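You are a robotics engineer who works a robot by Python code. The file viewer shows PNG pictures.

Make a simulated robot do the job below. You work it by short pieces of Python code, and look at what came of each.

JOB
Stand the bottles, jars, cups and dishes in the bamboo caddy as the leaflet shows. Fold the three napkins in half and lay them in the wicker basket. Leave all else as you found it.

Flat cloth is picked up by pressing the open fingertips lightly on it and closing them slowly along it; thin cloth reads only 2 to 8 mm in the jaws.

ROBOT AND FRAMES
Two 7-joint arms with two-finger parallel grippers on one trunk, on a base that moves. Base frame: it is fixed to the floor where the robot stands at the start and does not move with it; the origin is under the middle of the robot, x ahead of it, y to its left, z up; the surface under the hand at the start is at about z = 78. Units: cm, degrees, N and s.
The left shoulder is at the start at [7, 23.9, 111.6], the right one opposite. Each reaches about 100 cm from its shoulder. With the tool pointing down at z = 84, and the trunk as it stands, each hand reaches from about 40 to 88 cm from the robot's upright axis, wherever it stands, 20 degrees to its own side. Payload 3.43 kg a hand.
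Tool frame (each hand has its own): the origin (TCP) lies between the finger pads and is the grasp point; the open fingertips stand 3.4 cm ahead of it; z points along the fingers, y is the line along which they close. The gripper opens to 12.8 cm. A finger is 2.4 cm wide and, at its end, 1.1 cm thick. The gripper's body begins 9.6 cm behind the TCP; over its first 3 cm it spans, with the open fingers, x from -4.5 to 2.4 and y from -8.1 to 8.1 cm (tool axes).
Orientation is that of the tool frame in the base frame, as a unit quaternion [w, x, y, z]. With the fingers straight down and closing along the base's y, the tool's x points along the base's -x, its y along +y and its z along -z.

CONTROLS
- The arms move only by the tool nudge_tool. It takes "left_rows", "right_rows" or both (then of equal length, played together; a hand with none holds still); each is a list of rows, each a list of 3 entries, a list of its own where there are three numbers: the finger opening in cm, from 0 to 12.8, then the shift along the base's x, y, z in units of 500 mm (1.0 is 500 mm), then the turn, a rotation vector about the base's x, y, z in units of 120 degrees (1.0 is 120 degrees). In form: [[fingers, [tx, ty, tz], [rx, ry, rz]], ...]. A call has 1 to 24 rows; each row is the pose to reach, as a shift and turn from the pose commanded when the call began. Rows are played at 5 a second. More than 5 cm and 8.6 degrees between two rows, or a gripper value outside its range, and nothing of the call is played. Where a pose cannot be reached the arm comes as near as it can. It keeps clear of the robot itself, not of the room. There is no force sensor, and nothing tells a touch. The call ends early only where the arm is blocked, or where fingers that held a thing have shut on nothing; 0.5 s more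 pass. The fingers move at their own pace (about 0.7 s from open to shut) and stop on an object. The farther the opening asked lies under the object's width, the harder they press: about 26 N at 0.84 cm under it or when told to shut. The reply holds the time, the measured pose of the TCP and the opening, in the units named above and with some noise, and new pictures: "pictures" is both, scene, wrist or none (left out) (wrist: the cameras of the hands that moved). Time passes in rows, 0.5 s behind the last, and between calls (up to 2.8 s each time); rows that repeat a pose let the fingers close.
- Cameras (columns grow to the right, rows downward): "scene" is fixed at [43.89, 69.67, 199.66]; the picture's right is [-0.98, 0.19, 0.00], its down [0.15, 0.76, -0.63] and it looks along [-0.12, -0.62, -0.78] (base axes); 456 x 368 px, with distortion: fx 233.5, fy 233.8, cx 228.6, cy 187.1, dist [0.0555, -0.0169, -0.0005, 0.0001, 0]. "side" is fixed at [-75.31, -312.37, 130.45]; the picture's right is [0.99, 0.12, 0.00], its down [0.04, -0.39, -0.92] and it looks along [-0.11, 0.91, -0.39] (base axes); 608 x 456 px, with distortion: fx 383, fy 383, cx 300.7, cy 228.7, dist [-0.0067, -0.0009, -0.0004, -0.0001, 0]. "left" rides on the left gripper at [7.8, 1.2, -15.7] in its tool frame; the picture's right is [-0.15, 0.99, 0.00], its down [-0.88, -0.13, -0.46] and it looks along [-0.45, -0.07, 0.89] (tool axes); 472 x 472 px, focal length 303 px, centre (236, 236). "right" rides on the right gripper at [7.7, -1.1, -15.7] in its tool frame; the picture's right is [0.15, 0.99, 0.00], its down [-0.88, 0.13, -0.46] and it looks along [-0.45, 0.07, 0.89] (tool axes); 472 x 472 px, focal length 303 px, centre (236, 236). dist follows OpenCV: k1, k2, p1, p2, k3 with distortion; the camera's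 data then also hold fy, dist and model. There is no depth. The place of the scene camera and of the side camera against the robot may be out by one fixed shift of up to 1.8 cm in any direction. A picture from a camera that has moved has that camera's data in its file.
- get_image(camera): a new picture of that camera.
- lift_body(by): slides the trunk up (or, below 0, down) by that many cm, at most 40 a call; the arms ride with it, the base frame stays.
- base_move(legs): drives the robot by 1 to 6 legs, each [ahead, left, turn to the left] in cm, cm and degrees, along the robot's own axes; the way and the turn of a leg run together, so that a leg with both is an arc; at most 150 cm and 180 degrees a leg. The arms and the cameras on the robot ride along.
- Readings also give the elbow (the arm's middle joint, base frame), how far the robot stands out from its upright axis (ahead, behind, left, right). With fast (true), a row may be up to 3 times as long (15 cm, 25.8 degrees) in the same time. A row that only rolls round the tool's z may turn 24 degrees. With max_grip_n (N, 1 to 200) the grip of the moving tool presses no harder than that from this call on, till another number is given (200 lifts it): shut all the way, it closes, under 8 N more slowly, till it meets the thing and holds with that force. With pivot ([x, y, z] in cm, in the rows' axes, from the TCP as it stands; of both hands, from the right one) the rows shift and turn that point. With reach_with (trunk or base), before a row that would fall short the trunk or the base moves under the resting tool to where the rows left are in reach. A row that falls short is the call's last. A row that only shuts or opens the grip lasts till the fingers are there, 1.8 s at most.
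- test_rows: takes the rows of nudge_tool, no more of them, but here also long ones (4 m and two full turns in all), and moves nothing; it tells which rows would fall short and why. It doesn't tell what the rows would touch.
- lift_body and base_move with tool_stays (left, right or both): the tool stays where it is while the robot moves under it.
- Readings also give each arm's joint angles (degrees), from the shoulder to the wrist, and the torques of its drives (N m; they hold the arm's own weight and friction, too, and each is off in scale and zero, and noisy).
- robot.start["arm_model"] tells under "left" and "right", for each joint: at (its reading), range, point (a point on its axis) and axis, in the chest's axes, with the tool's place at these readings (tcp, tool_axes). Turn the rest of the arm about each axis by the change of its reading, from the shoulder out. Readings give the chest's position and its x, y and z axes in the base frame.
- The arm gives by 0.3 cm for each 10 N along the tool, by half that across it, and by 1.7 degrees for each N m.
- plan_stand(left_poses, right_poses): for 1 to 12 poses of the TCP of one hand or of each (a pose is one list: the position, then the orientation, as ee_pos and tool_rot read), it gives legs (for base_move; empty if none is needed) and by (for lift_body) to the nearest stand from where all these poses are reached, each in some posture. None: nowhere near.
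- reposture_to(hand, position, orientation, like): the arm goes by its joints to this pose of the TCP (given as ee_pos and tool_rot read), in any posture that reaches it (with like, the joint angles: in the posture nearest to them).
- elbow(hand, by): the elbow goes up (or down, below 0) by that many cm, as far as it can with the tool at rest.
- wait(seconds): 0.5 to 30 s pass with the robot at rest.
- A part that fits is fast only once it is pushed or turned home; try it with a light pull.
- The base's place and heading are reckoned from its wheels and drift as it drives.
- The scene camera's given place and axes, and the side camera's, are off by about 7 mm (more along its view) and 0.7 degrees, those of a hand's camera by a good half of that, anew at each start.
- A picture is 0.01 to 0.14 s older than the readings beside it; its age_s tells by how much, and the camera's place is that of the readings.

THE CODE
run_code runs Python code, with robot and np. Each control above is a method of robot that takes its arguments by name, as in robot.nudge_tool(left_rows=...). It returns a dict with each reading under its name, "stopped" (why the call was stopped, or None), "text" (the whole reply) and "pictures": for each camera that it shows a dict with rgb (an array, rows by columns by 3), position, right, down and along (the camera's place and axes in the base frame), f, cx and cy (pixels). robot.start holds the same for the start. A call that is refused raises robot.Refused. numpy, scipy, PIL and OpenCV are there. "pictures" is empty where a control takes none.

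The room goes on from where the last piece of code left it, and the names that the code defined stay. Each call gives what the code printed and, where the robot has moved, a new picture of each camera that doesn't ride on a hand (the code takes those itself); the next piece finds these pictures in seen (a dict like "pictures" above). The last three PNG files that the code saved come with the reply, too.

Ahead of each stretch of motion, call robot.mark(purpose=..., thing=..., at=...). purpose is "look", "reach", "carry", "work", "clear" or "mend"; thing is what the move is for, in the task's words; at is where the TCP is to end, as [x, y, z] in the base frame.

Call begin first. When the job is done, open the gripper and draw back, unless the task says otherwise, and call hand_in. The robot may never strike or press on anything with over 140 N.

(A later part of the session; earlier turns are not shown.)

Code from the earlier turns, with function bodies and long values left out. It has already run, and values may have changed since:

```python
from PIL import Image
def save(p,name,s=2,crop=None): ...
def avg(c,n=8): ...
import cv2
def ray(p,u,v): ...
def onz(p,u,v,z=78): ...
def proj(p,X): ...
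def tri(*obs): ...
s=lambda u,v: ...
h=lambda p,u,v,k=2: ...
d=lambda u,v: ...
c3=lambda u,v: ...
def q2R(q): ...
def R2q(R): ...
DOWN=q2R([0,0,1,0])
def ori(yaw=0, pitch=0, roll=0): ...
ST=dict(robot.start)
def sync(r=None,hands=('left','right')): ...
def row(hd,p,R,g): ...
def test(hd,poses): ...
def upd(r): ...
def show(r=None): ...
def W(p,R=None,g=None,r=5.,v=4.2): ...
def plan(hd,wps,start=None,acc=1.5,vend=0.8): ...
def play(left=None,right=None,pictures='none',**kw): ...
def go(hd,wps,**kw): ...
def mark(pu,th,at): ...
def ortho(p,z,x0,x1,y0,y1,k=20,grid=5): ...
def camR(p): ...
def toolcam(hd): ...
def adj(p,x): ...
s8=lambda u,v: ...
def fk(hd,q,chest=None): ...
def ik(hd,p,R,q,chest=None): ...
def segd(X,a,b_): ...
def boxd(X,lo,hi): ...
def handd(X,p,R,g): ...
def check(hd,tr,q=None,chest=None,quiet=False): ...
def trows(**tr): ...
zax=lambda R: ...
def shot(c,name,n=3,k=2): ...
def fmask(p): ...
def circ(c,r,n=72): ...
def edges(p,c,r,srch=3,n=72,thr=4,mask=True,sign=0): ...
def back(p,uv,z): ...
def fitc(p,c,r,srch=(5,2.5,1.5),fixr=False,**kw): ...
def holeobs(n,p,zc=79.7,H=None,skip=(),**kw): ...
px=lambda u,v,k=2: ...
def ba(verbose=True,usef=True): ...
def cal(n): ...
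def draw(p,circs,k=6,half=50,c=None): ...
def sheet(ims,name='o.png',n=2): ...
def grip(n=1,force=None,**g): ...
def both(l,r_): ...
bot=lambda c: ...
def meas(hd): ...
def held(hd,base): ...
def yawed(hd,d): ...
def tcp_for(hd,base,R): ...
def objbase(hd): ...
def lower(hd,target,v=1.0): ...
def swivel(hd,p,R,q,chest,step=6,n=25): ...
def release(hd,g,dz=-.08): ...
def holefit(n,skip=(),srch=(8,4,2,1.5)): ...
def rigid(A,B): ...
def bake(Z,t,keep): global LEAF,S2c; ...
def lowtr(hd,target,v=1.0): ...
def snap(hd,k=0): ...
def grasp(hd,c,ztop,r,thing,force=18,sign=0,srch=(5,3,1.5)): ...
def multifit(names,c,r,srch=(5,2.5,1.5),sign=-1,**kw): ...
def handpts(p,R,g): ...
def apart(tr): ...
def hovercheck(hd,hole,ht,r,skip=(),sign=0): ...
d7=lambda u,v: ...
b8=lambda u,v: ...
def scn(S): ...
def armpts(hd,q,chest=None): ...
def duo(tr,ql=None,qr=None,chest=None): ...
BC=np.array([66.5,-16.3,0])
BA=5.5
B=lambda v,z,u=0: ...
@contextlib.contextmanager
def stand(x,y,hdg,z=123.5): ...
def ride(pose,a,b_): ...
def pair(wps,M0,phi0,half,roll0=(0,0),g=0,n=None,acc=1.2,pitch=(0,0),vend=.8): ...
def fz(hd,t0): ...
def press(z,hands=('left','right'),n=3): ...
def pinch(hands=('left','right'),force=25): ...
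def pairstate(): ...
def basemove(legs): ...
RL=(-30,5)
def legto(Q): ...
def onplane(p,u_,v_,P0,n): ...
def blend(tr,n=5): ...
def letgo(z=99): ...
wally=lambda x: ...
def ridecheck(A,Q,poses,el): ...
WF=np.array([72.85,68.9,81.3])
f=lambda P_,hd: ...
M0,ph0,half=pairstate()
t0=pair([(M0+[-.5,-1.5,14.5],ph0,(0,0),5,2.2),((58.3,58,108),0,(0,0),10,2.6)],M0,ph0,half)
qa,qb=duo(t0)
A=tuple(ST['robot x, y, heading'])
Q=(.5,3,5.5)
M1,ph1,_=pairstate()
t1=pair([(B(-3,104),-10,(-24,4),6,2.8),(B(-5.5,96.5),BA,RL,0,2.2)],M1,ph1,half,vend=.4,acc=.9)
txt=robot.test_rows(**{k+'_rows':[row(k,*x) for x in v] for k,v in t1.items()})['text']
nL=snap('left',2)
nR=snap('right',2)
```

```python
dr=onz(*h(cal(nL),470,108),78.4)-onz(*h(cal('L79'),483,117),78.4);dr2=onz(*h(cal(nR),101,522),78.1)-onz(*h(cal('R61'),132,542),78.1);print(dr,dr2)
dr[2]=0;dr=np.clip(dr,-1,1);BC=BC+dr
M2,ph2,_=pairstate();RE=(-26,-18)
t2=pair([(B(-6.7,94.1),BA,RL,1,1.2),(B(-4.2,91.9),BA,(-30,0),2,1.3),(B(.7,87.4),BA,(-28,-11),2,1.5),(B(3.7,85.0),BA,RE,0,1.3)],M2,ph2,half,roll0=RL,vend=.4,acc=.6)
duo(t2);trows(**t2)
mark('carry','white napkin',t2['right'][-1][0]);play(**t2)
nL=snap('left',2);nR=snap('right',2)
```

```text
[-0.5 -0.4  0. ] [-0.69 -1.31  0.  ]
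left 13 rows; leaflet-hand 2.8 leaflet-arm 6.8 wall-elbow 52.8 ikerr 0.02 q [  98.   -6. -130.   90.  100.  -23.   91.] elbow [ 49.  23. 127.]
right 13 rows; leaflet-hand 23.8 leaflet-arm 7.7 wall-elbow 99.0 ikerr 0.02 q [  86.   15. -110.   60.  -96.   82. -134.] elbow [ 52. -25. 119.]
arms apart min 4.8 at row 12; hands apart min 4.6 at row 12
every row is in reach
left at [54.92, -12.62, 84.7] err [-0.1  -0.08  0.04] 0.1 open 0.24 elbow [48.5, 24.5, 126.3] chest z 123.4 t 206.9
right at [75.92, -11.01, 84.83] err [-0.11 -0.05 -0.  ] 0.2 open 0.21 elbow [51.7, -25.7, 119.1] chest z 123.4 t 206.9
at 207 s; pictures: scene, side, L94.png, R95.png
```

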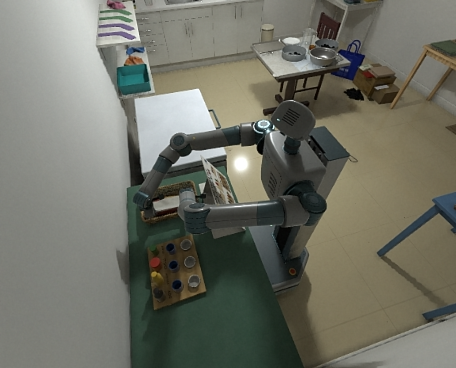

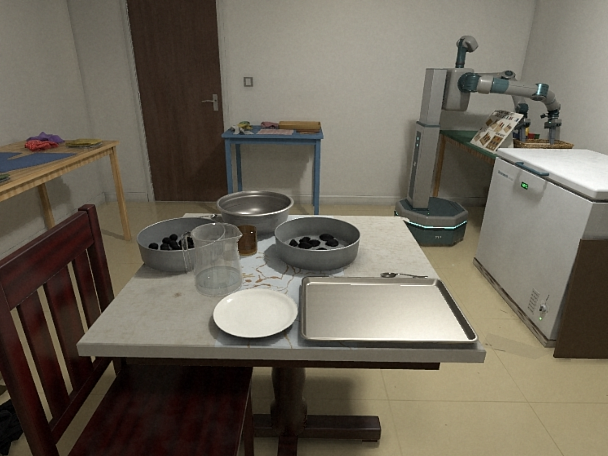

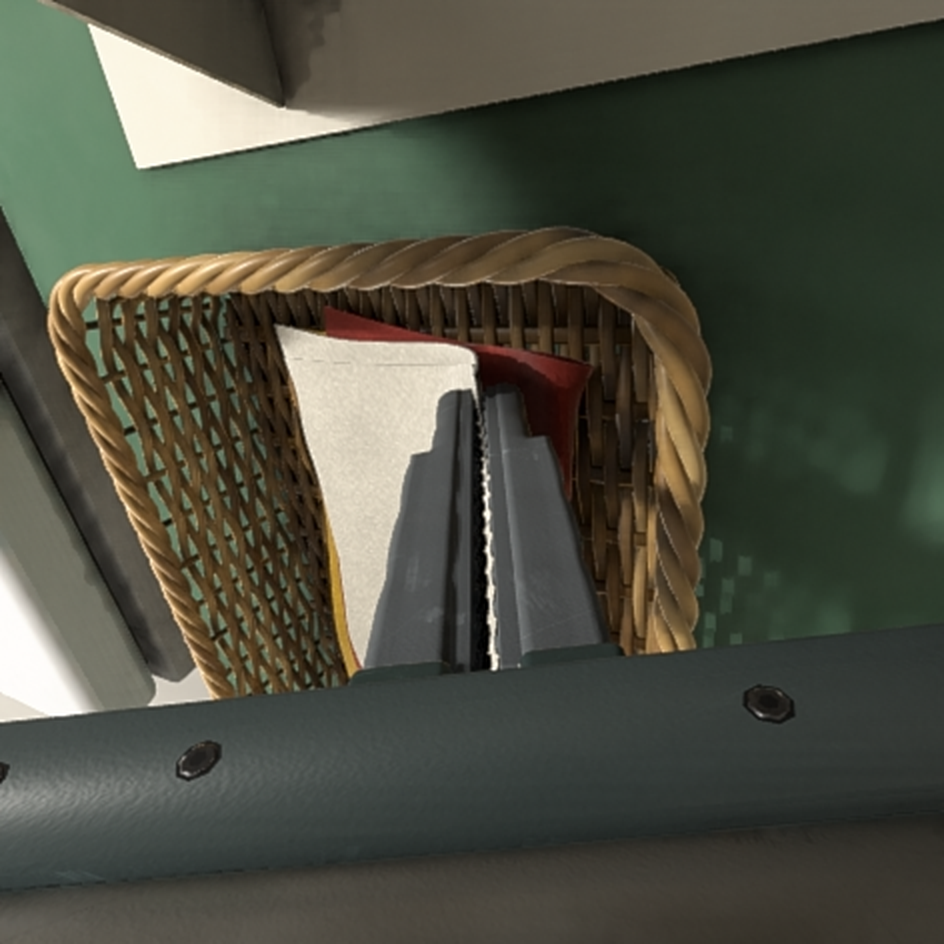

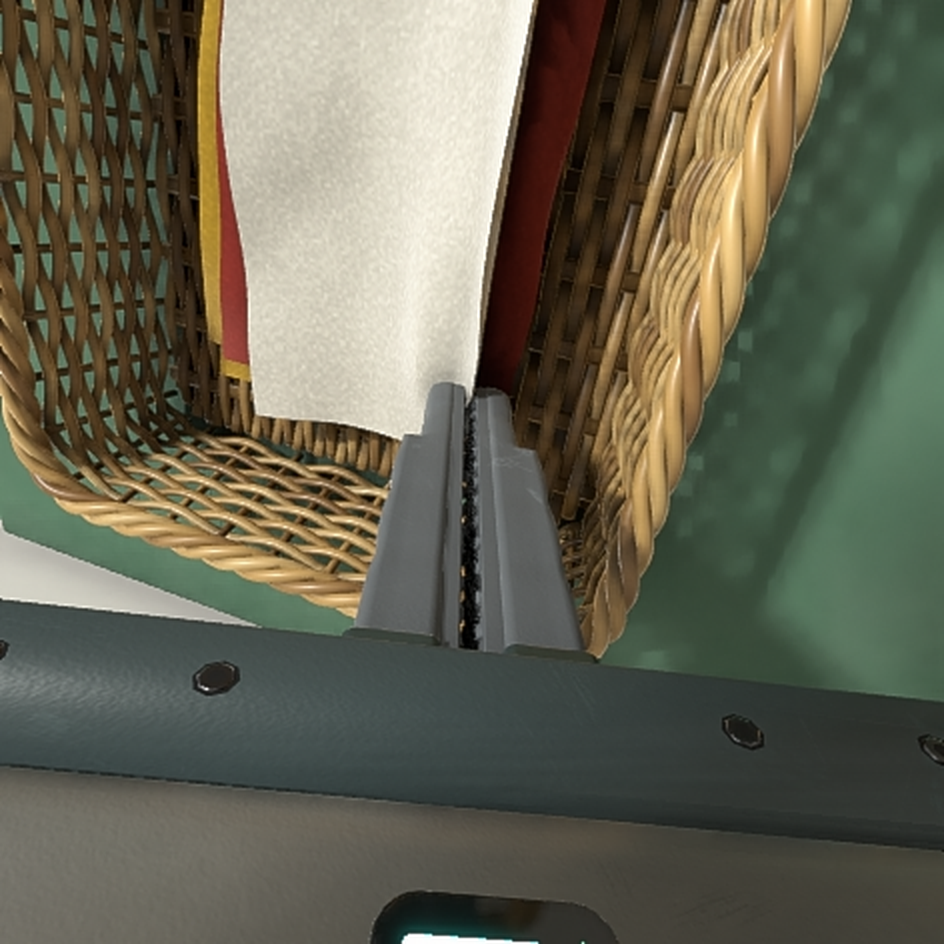

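```python
tr=letgo(101);duo(tr)
mark('clear','white napkin',tr['right'][-1][0]);play(**tr)
nL=snap('left',2);nR=snap('right',2)
Image.fromarray(np.hstack([ortho(cal(nL),80,48,86,-30,-2,18),ortho(cal(nR),80,48,86,-30,-2,18)])).save('c.png')
```

```text
left 10 rows; leaflet-hand 2.8 leaflet-arm 6.8 wall-elbow 46.6 ikerr 0.02 q [ 110.    2. -115.   94.  114.  -49.   76.] elbow [ 47.  29. 136.]
right 10 rows; leaflet-hand 23.8 leaflet-arm 7.6 wall-elbow 99.0 ikerr 0.01 q [  96.   22. -100.   66.  -85.   88. -131.] elbow [ 51. -30. 127.]
arms apart min 4.3 at row 9; hands apart min 3.7 at row 9
left at [55.92, -7.6, 101.02] err [-0.1  -0.06  0.02] 0.2 open 6.04 elbow [46.6, 29.4, 136.8] chest z 123.42 t 210.5
right at [75.95, -9.02, 101.02] err [-0.08 -0.06  0.02] 0.1 open 6.0 elbow [50.8, -30.5, 127.3] chest z 123.42 t 210.5
at 211 s; pictures: scene, side, L96.png, R97.png, c.png
```

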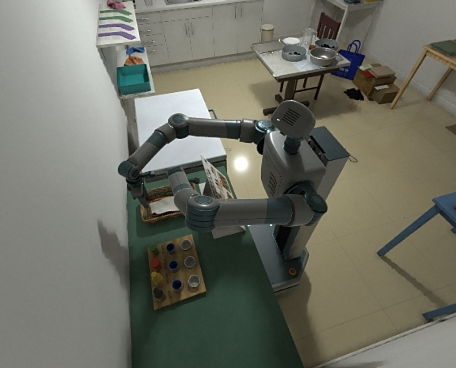

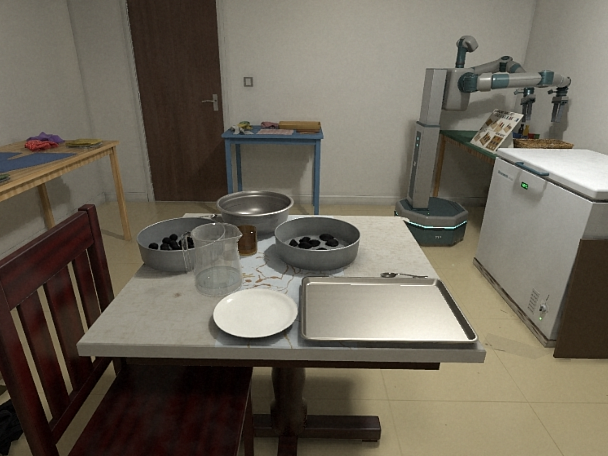

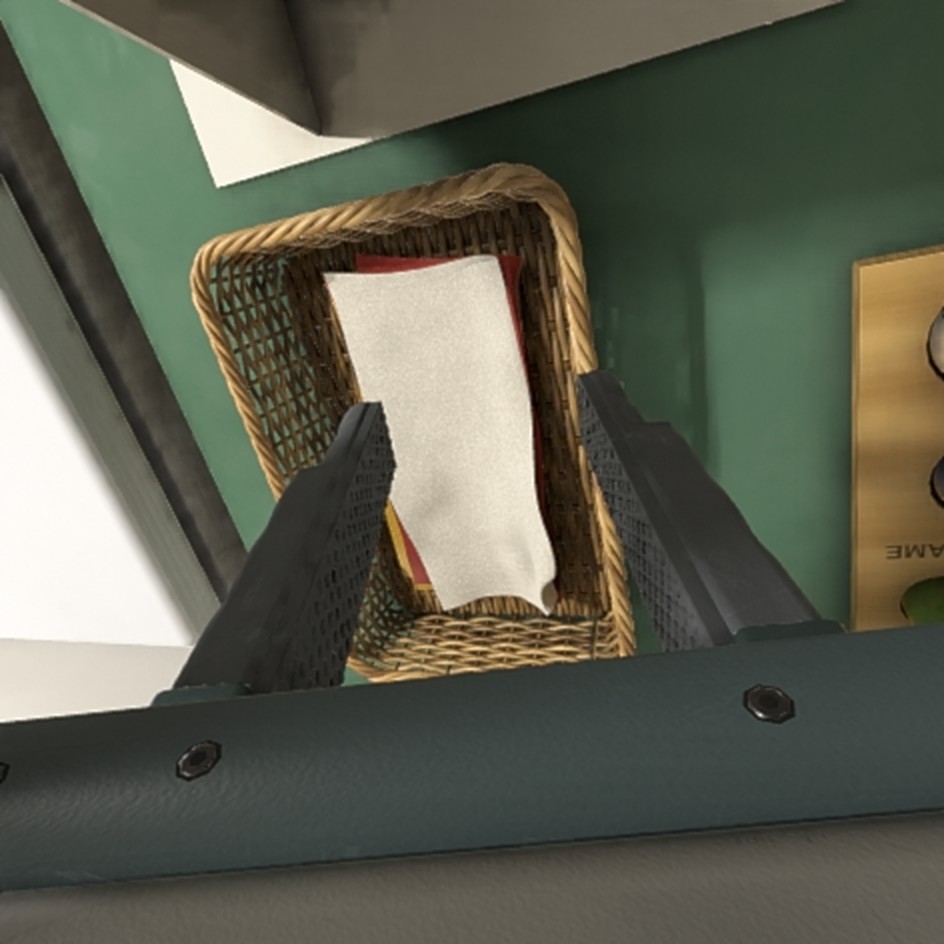

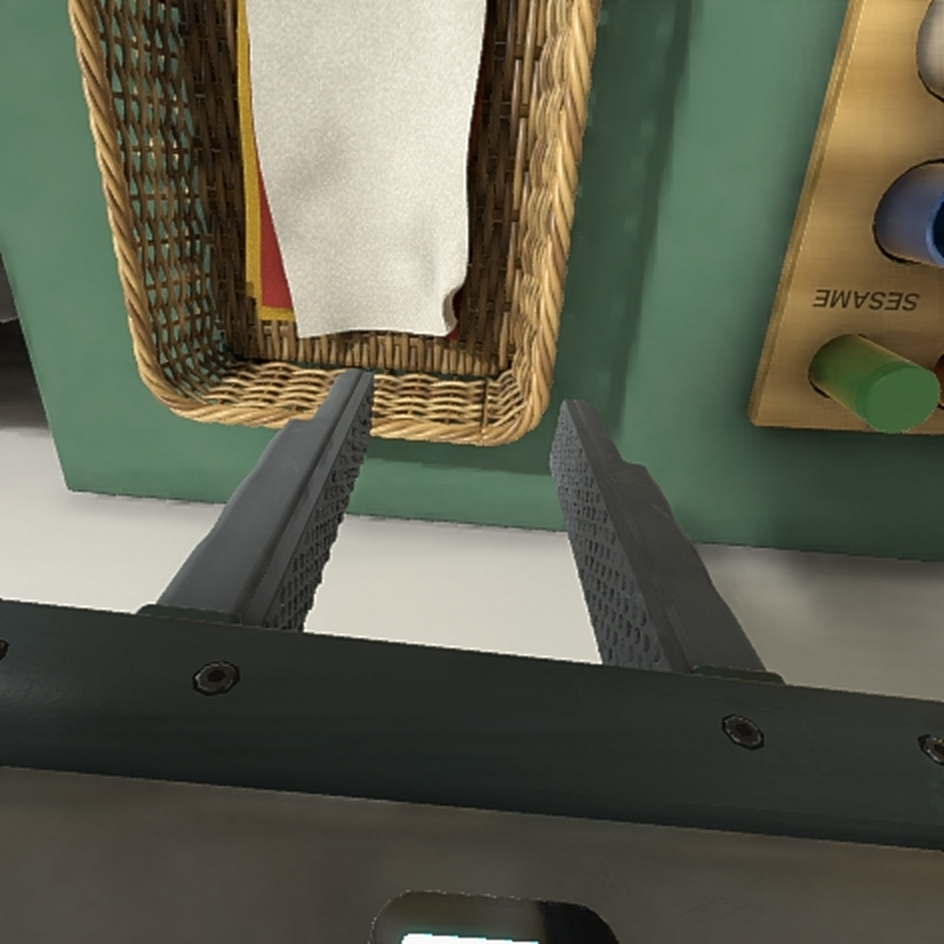

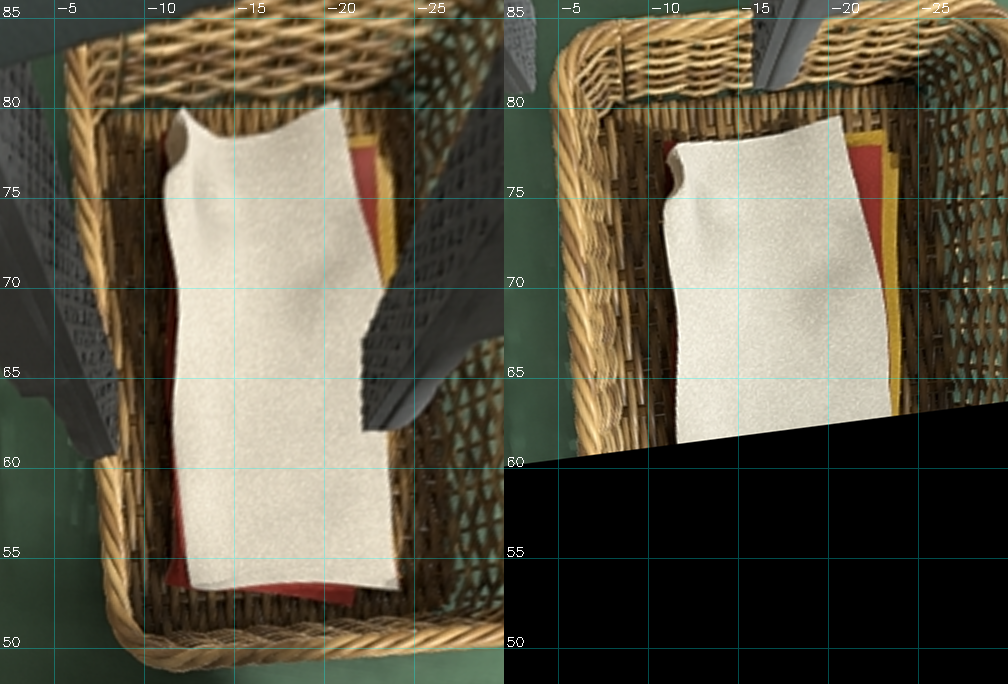

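```python
pl,pr=cal(nL),cal(nR)
print('fold tip',tri(h(pl,549,614),h(pr,447,335)),'free corner',tri(h(pl,444,610),h(pr,299,337)),'red corner',tri(h(pl,415,584),h(pr,262,305)))
a=cv2.resize(pl['rgb'][240:320,205:295],None,fx=7,fy=7,interpolation=cv2.INTER_CUBIC);b_=cv2.resize(pr['rgb'][105:185,150:240],None,fx=7,fy=7,interpolation=cv2.INTER_CUBIC)
Image.fromarray(np.hstack([a,b_])).save('b.png')
save(avg('scene',10),'a.png',7,(125,150,255,320))
```

```text
fold tip (array([ 77.22, -11.19,  83.01]), [0.07, 0.07]) free corner (array([ 79.15, -20.06,  81.45]), [0.09, 0.09]) red corner (array([ 77.95, -22.85,  80.04]), [0.05, 0.05])
at 211 s; pictures: b.png, a.png
```

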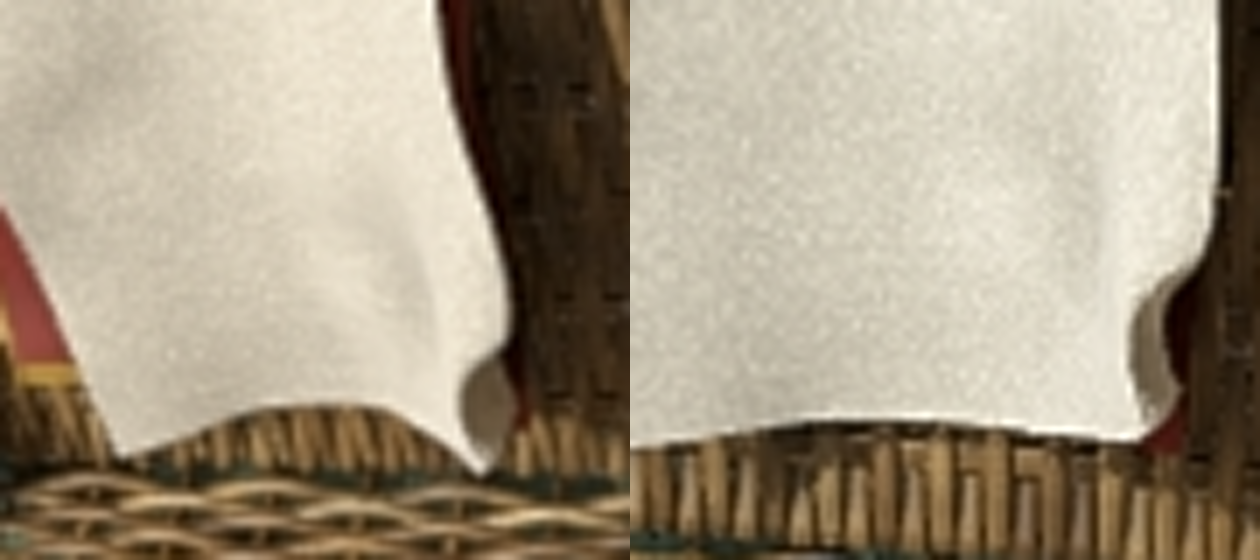

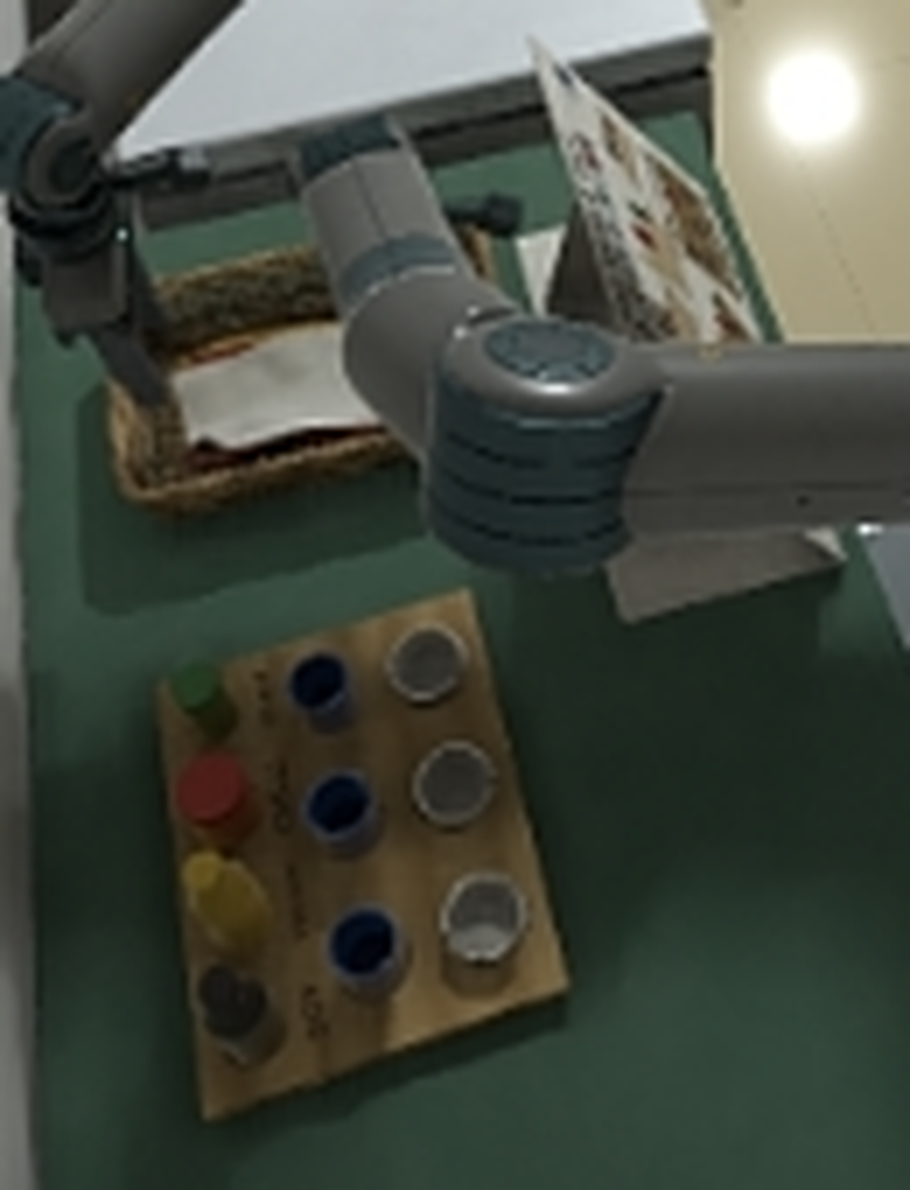

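```python
tr=both([W((54,14,108),ori(0),12.8)],[W((68,-20,109),ori(0),12.8)]);duo(tr)
mark('clear','napkins',[68,-20,109]);play(**tr)
nL=snap('left',2);nR=snap('right',2)
save(avg('scene',8),'a.png',6,(120,140,290,330))
```

```text
left 8 rows; leaflet-hand 10.3 leaflet-arm 18.2 wall-elbow 33.0 ikerr 0.02 q [ 123.   20. -121.  109.  116.  -65.   70.] elbow [ 40.  42. 144.]
right 8 rows; leaflet-hand 23.2 leaflet-arm 14.4 wall-elbow 99.0 ikerr 0.01 q [ 103.   42.  -97.   90.  -80.   92. -129.] elbow [ 44. -44. 131.]
arms apart min 4.6 at row 0; hands apart min 3.9 at row 2
left at [53.98, 13.92, 107.98] err [-0.02 -0.08 -0.02] 0.3 open 12.79 elbow [40.2, 42.4, 144.6] chest z 123.37 t 212.7
right at [67.86, -20.05, 109.05] err [-0.14 -0.05  0.05] 0.3 open 12.79 elbow [43.9, -44.4, 130.7] chest z 123.37 t 212.7
at 213 s; pictures: scene, side, L98.png, R99.png, a.png
```

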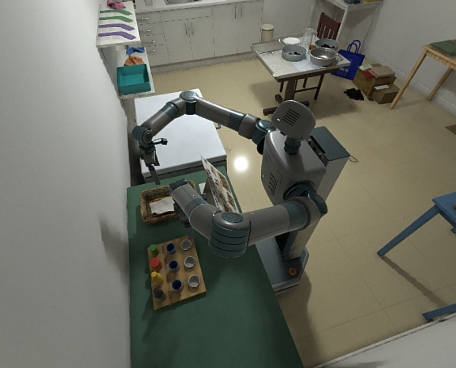

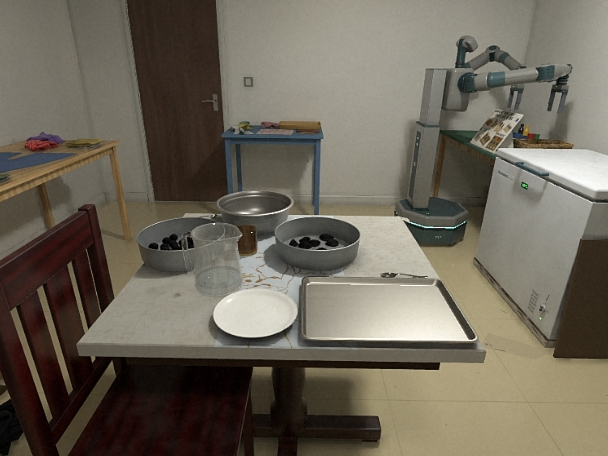

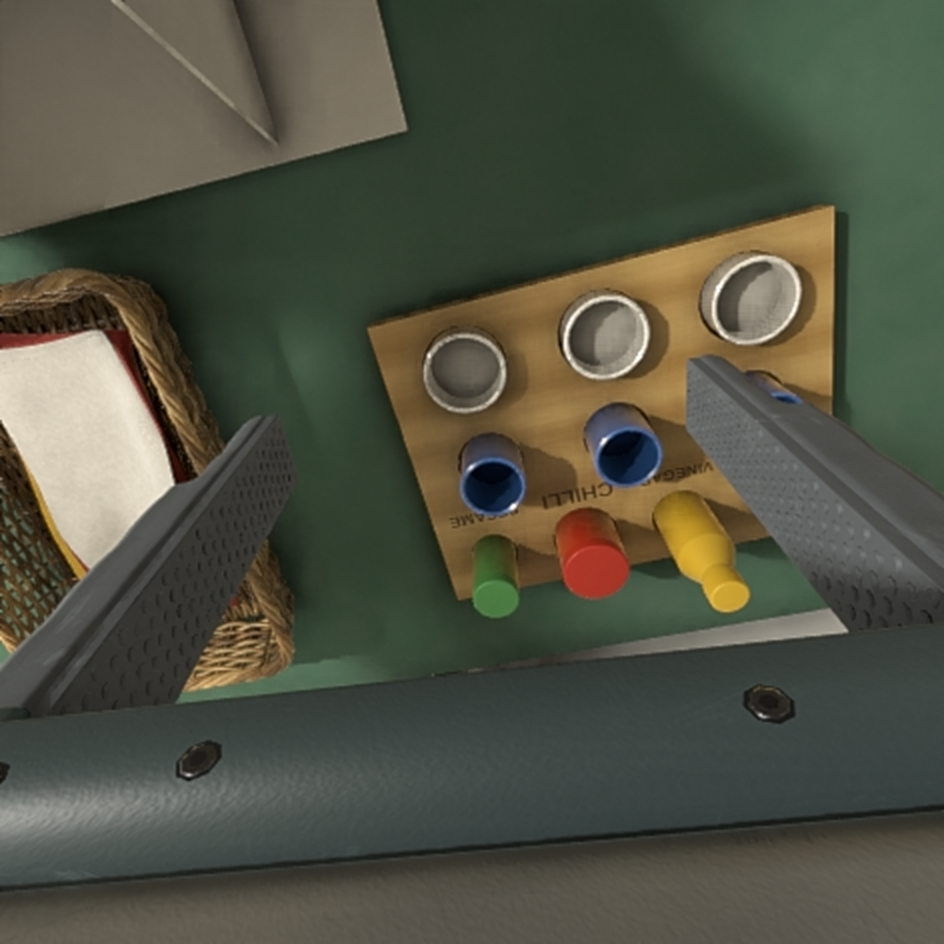

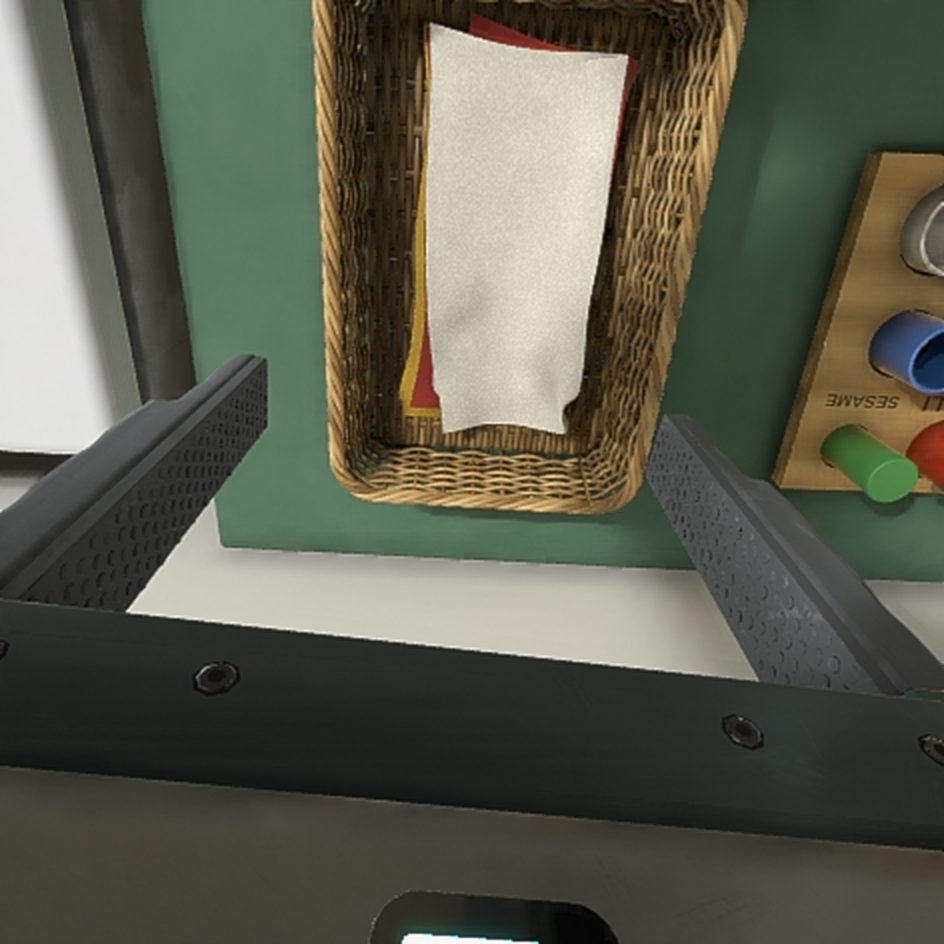

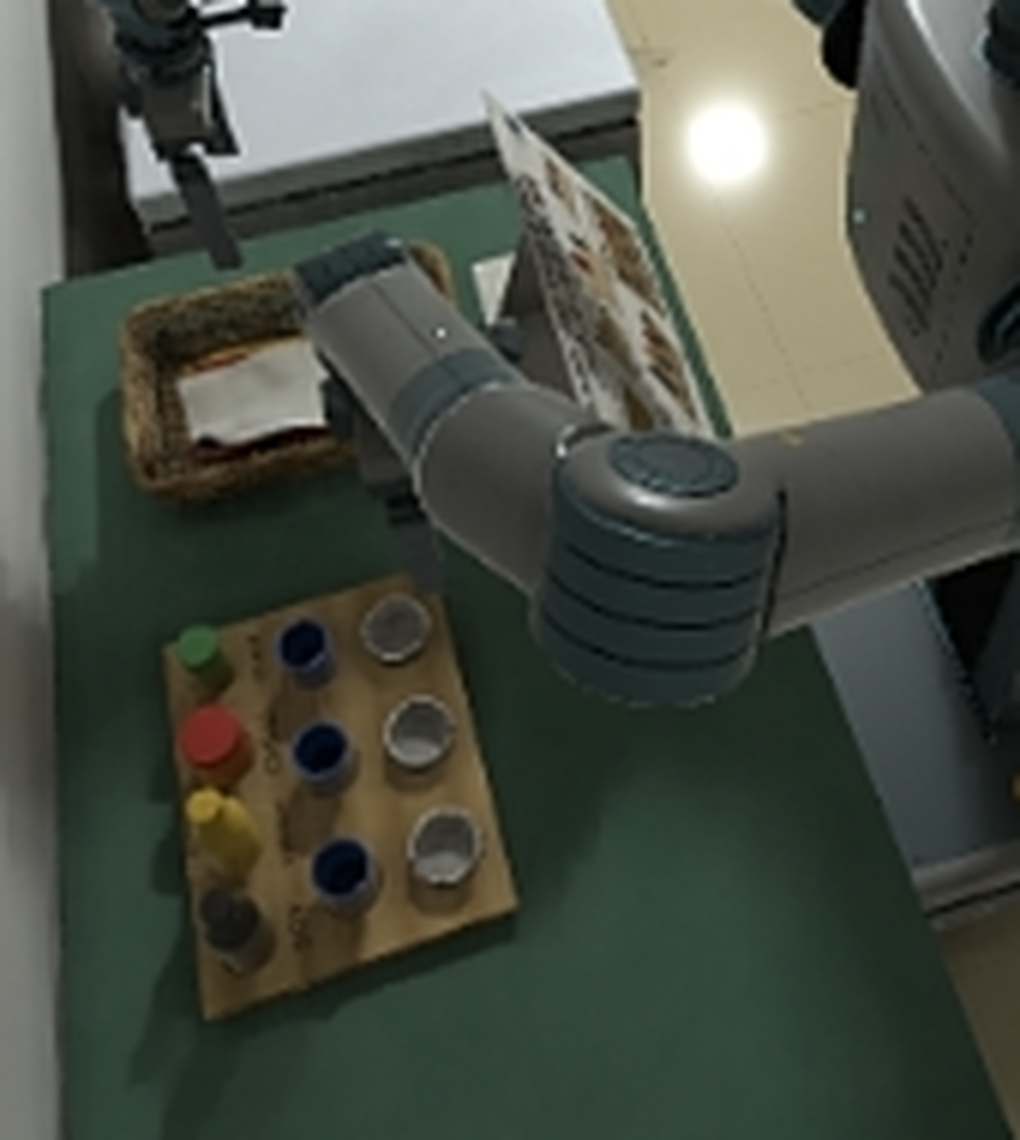

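Request:
hand_in()

```text
Handed in.
```

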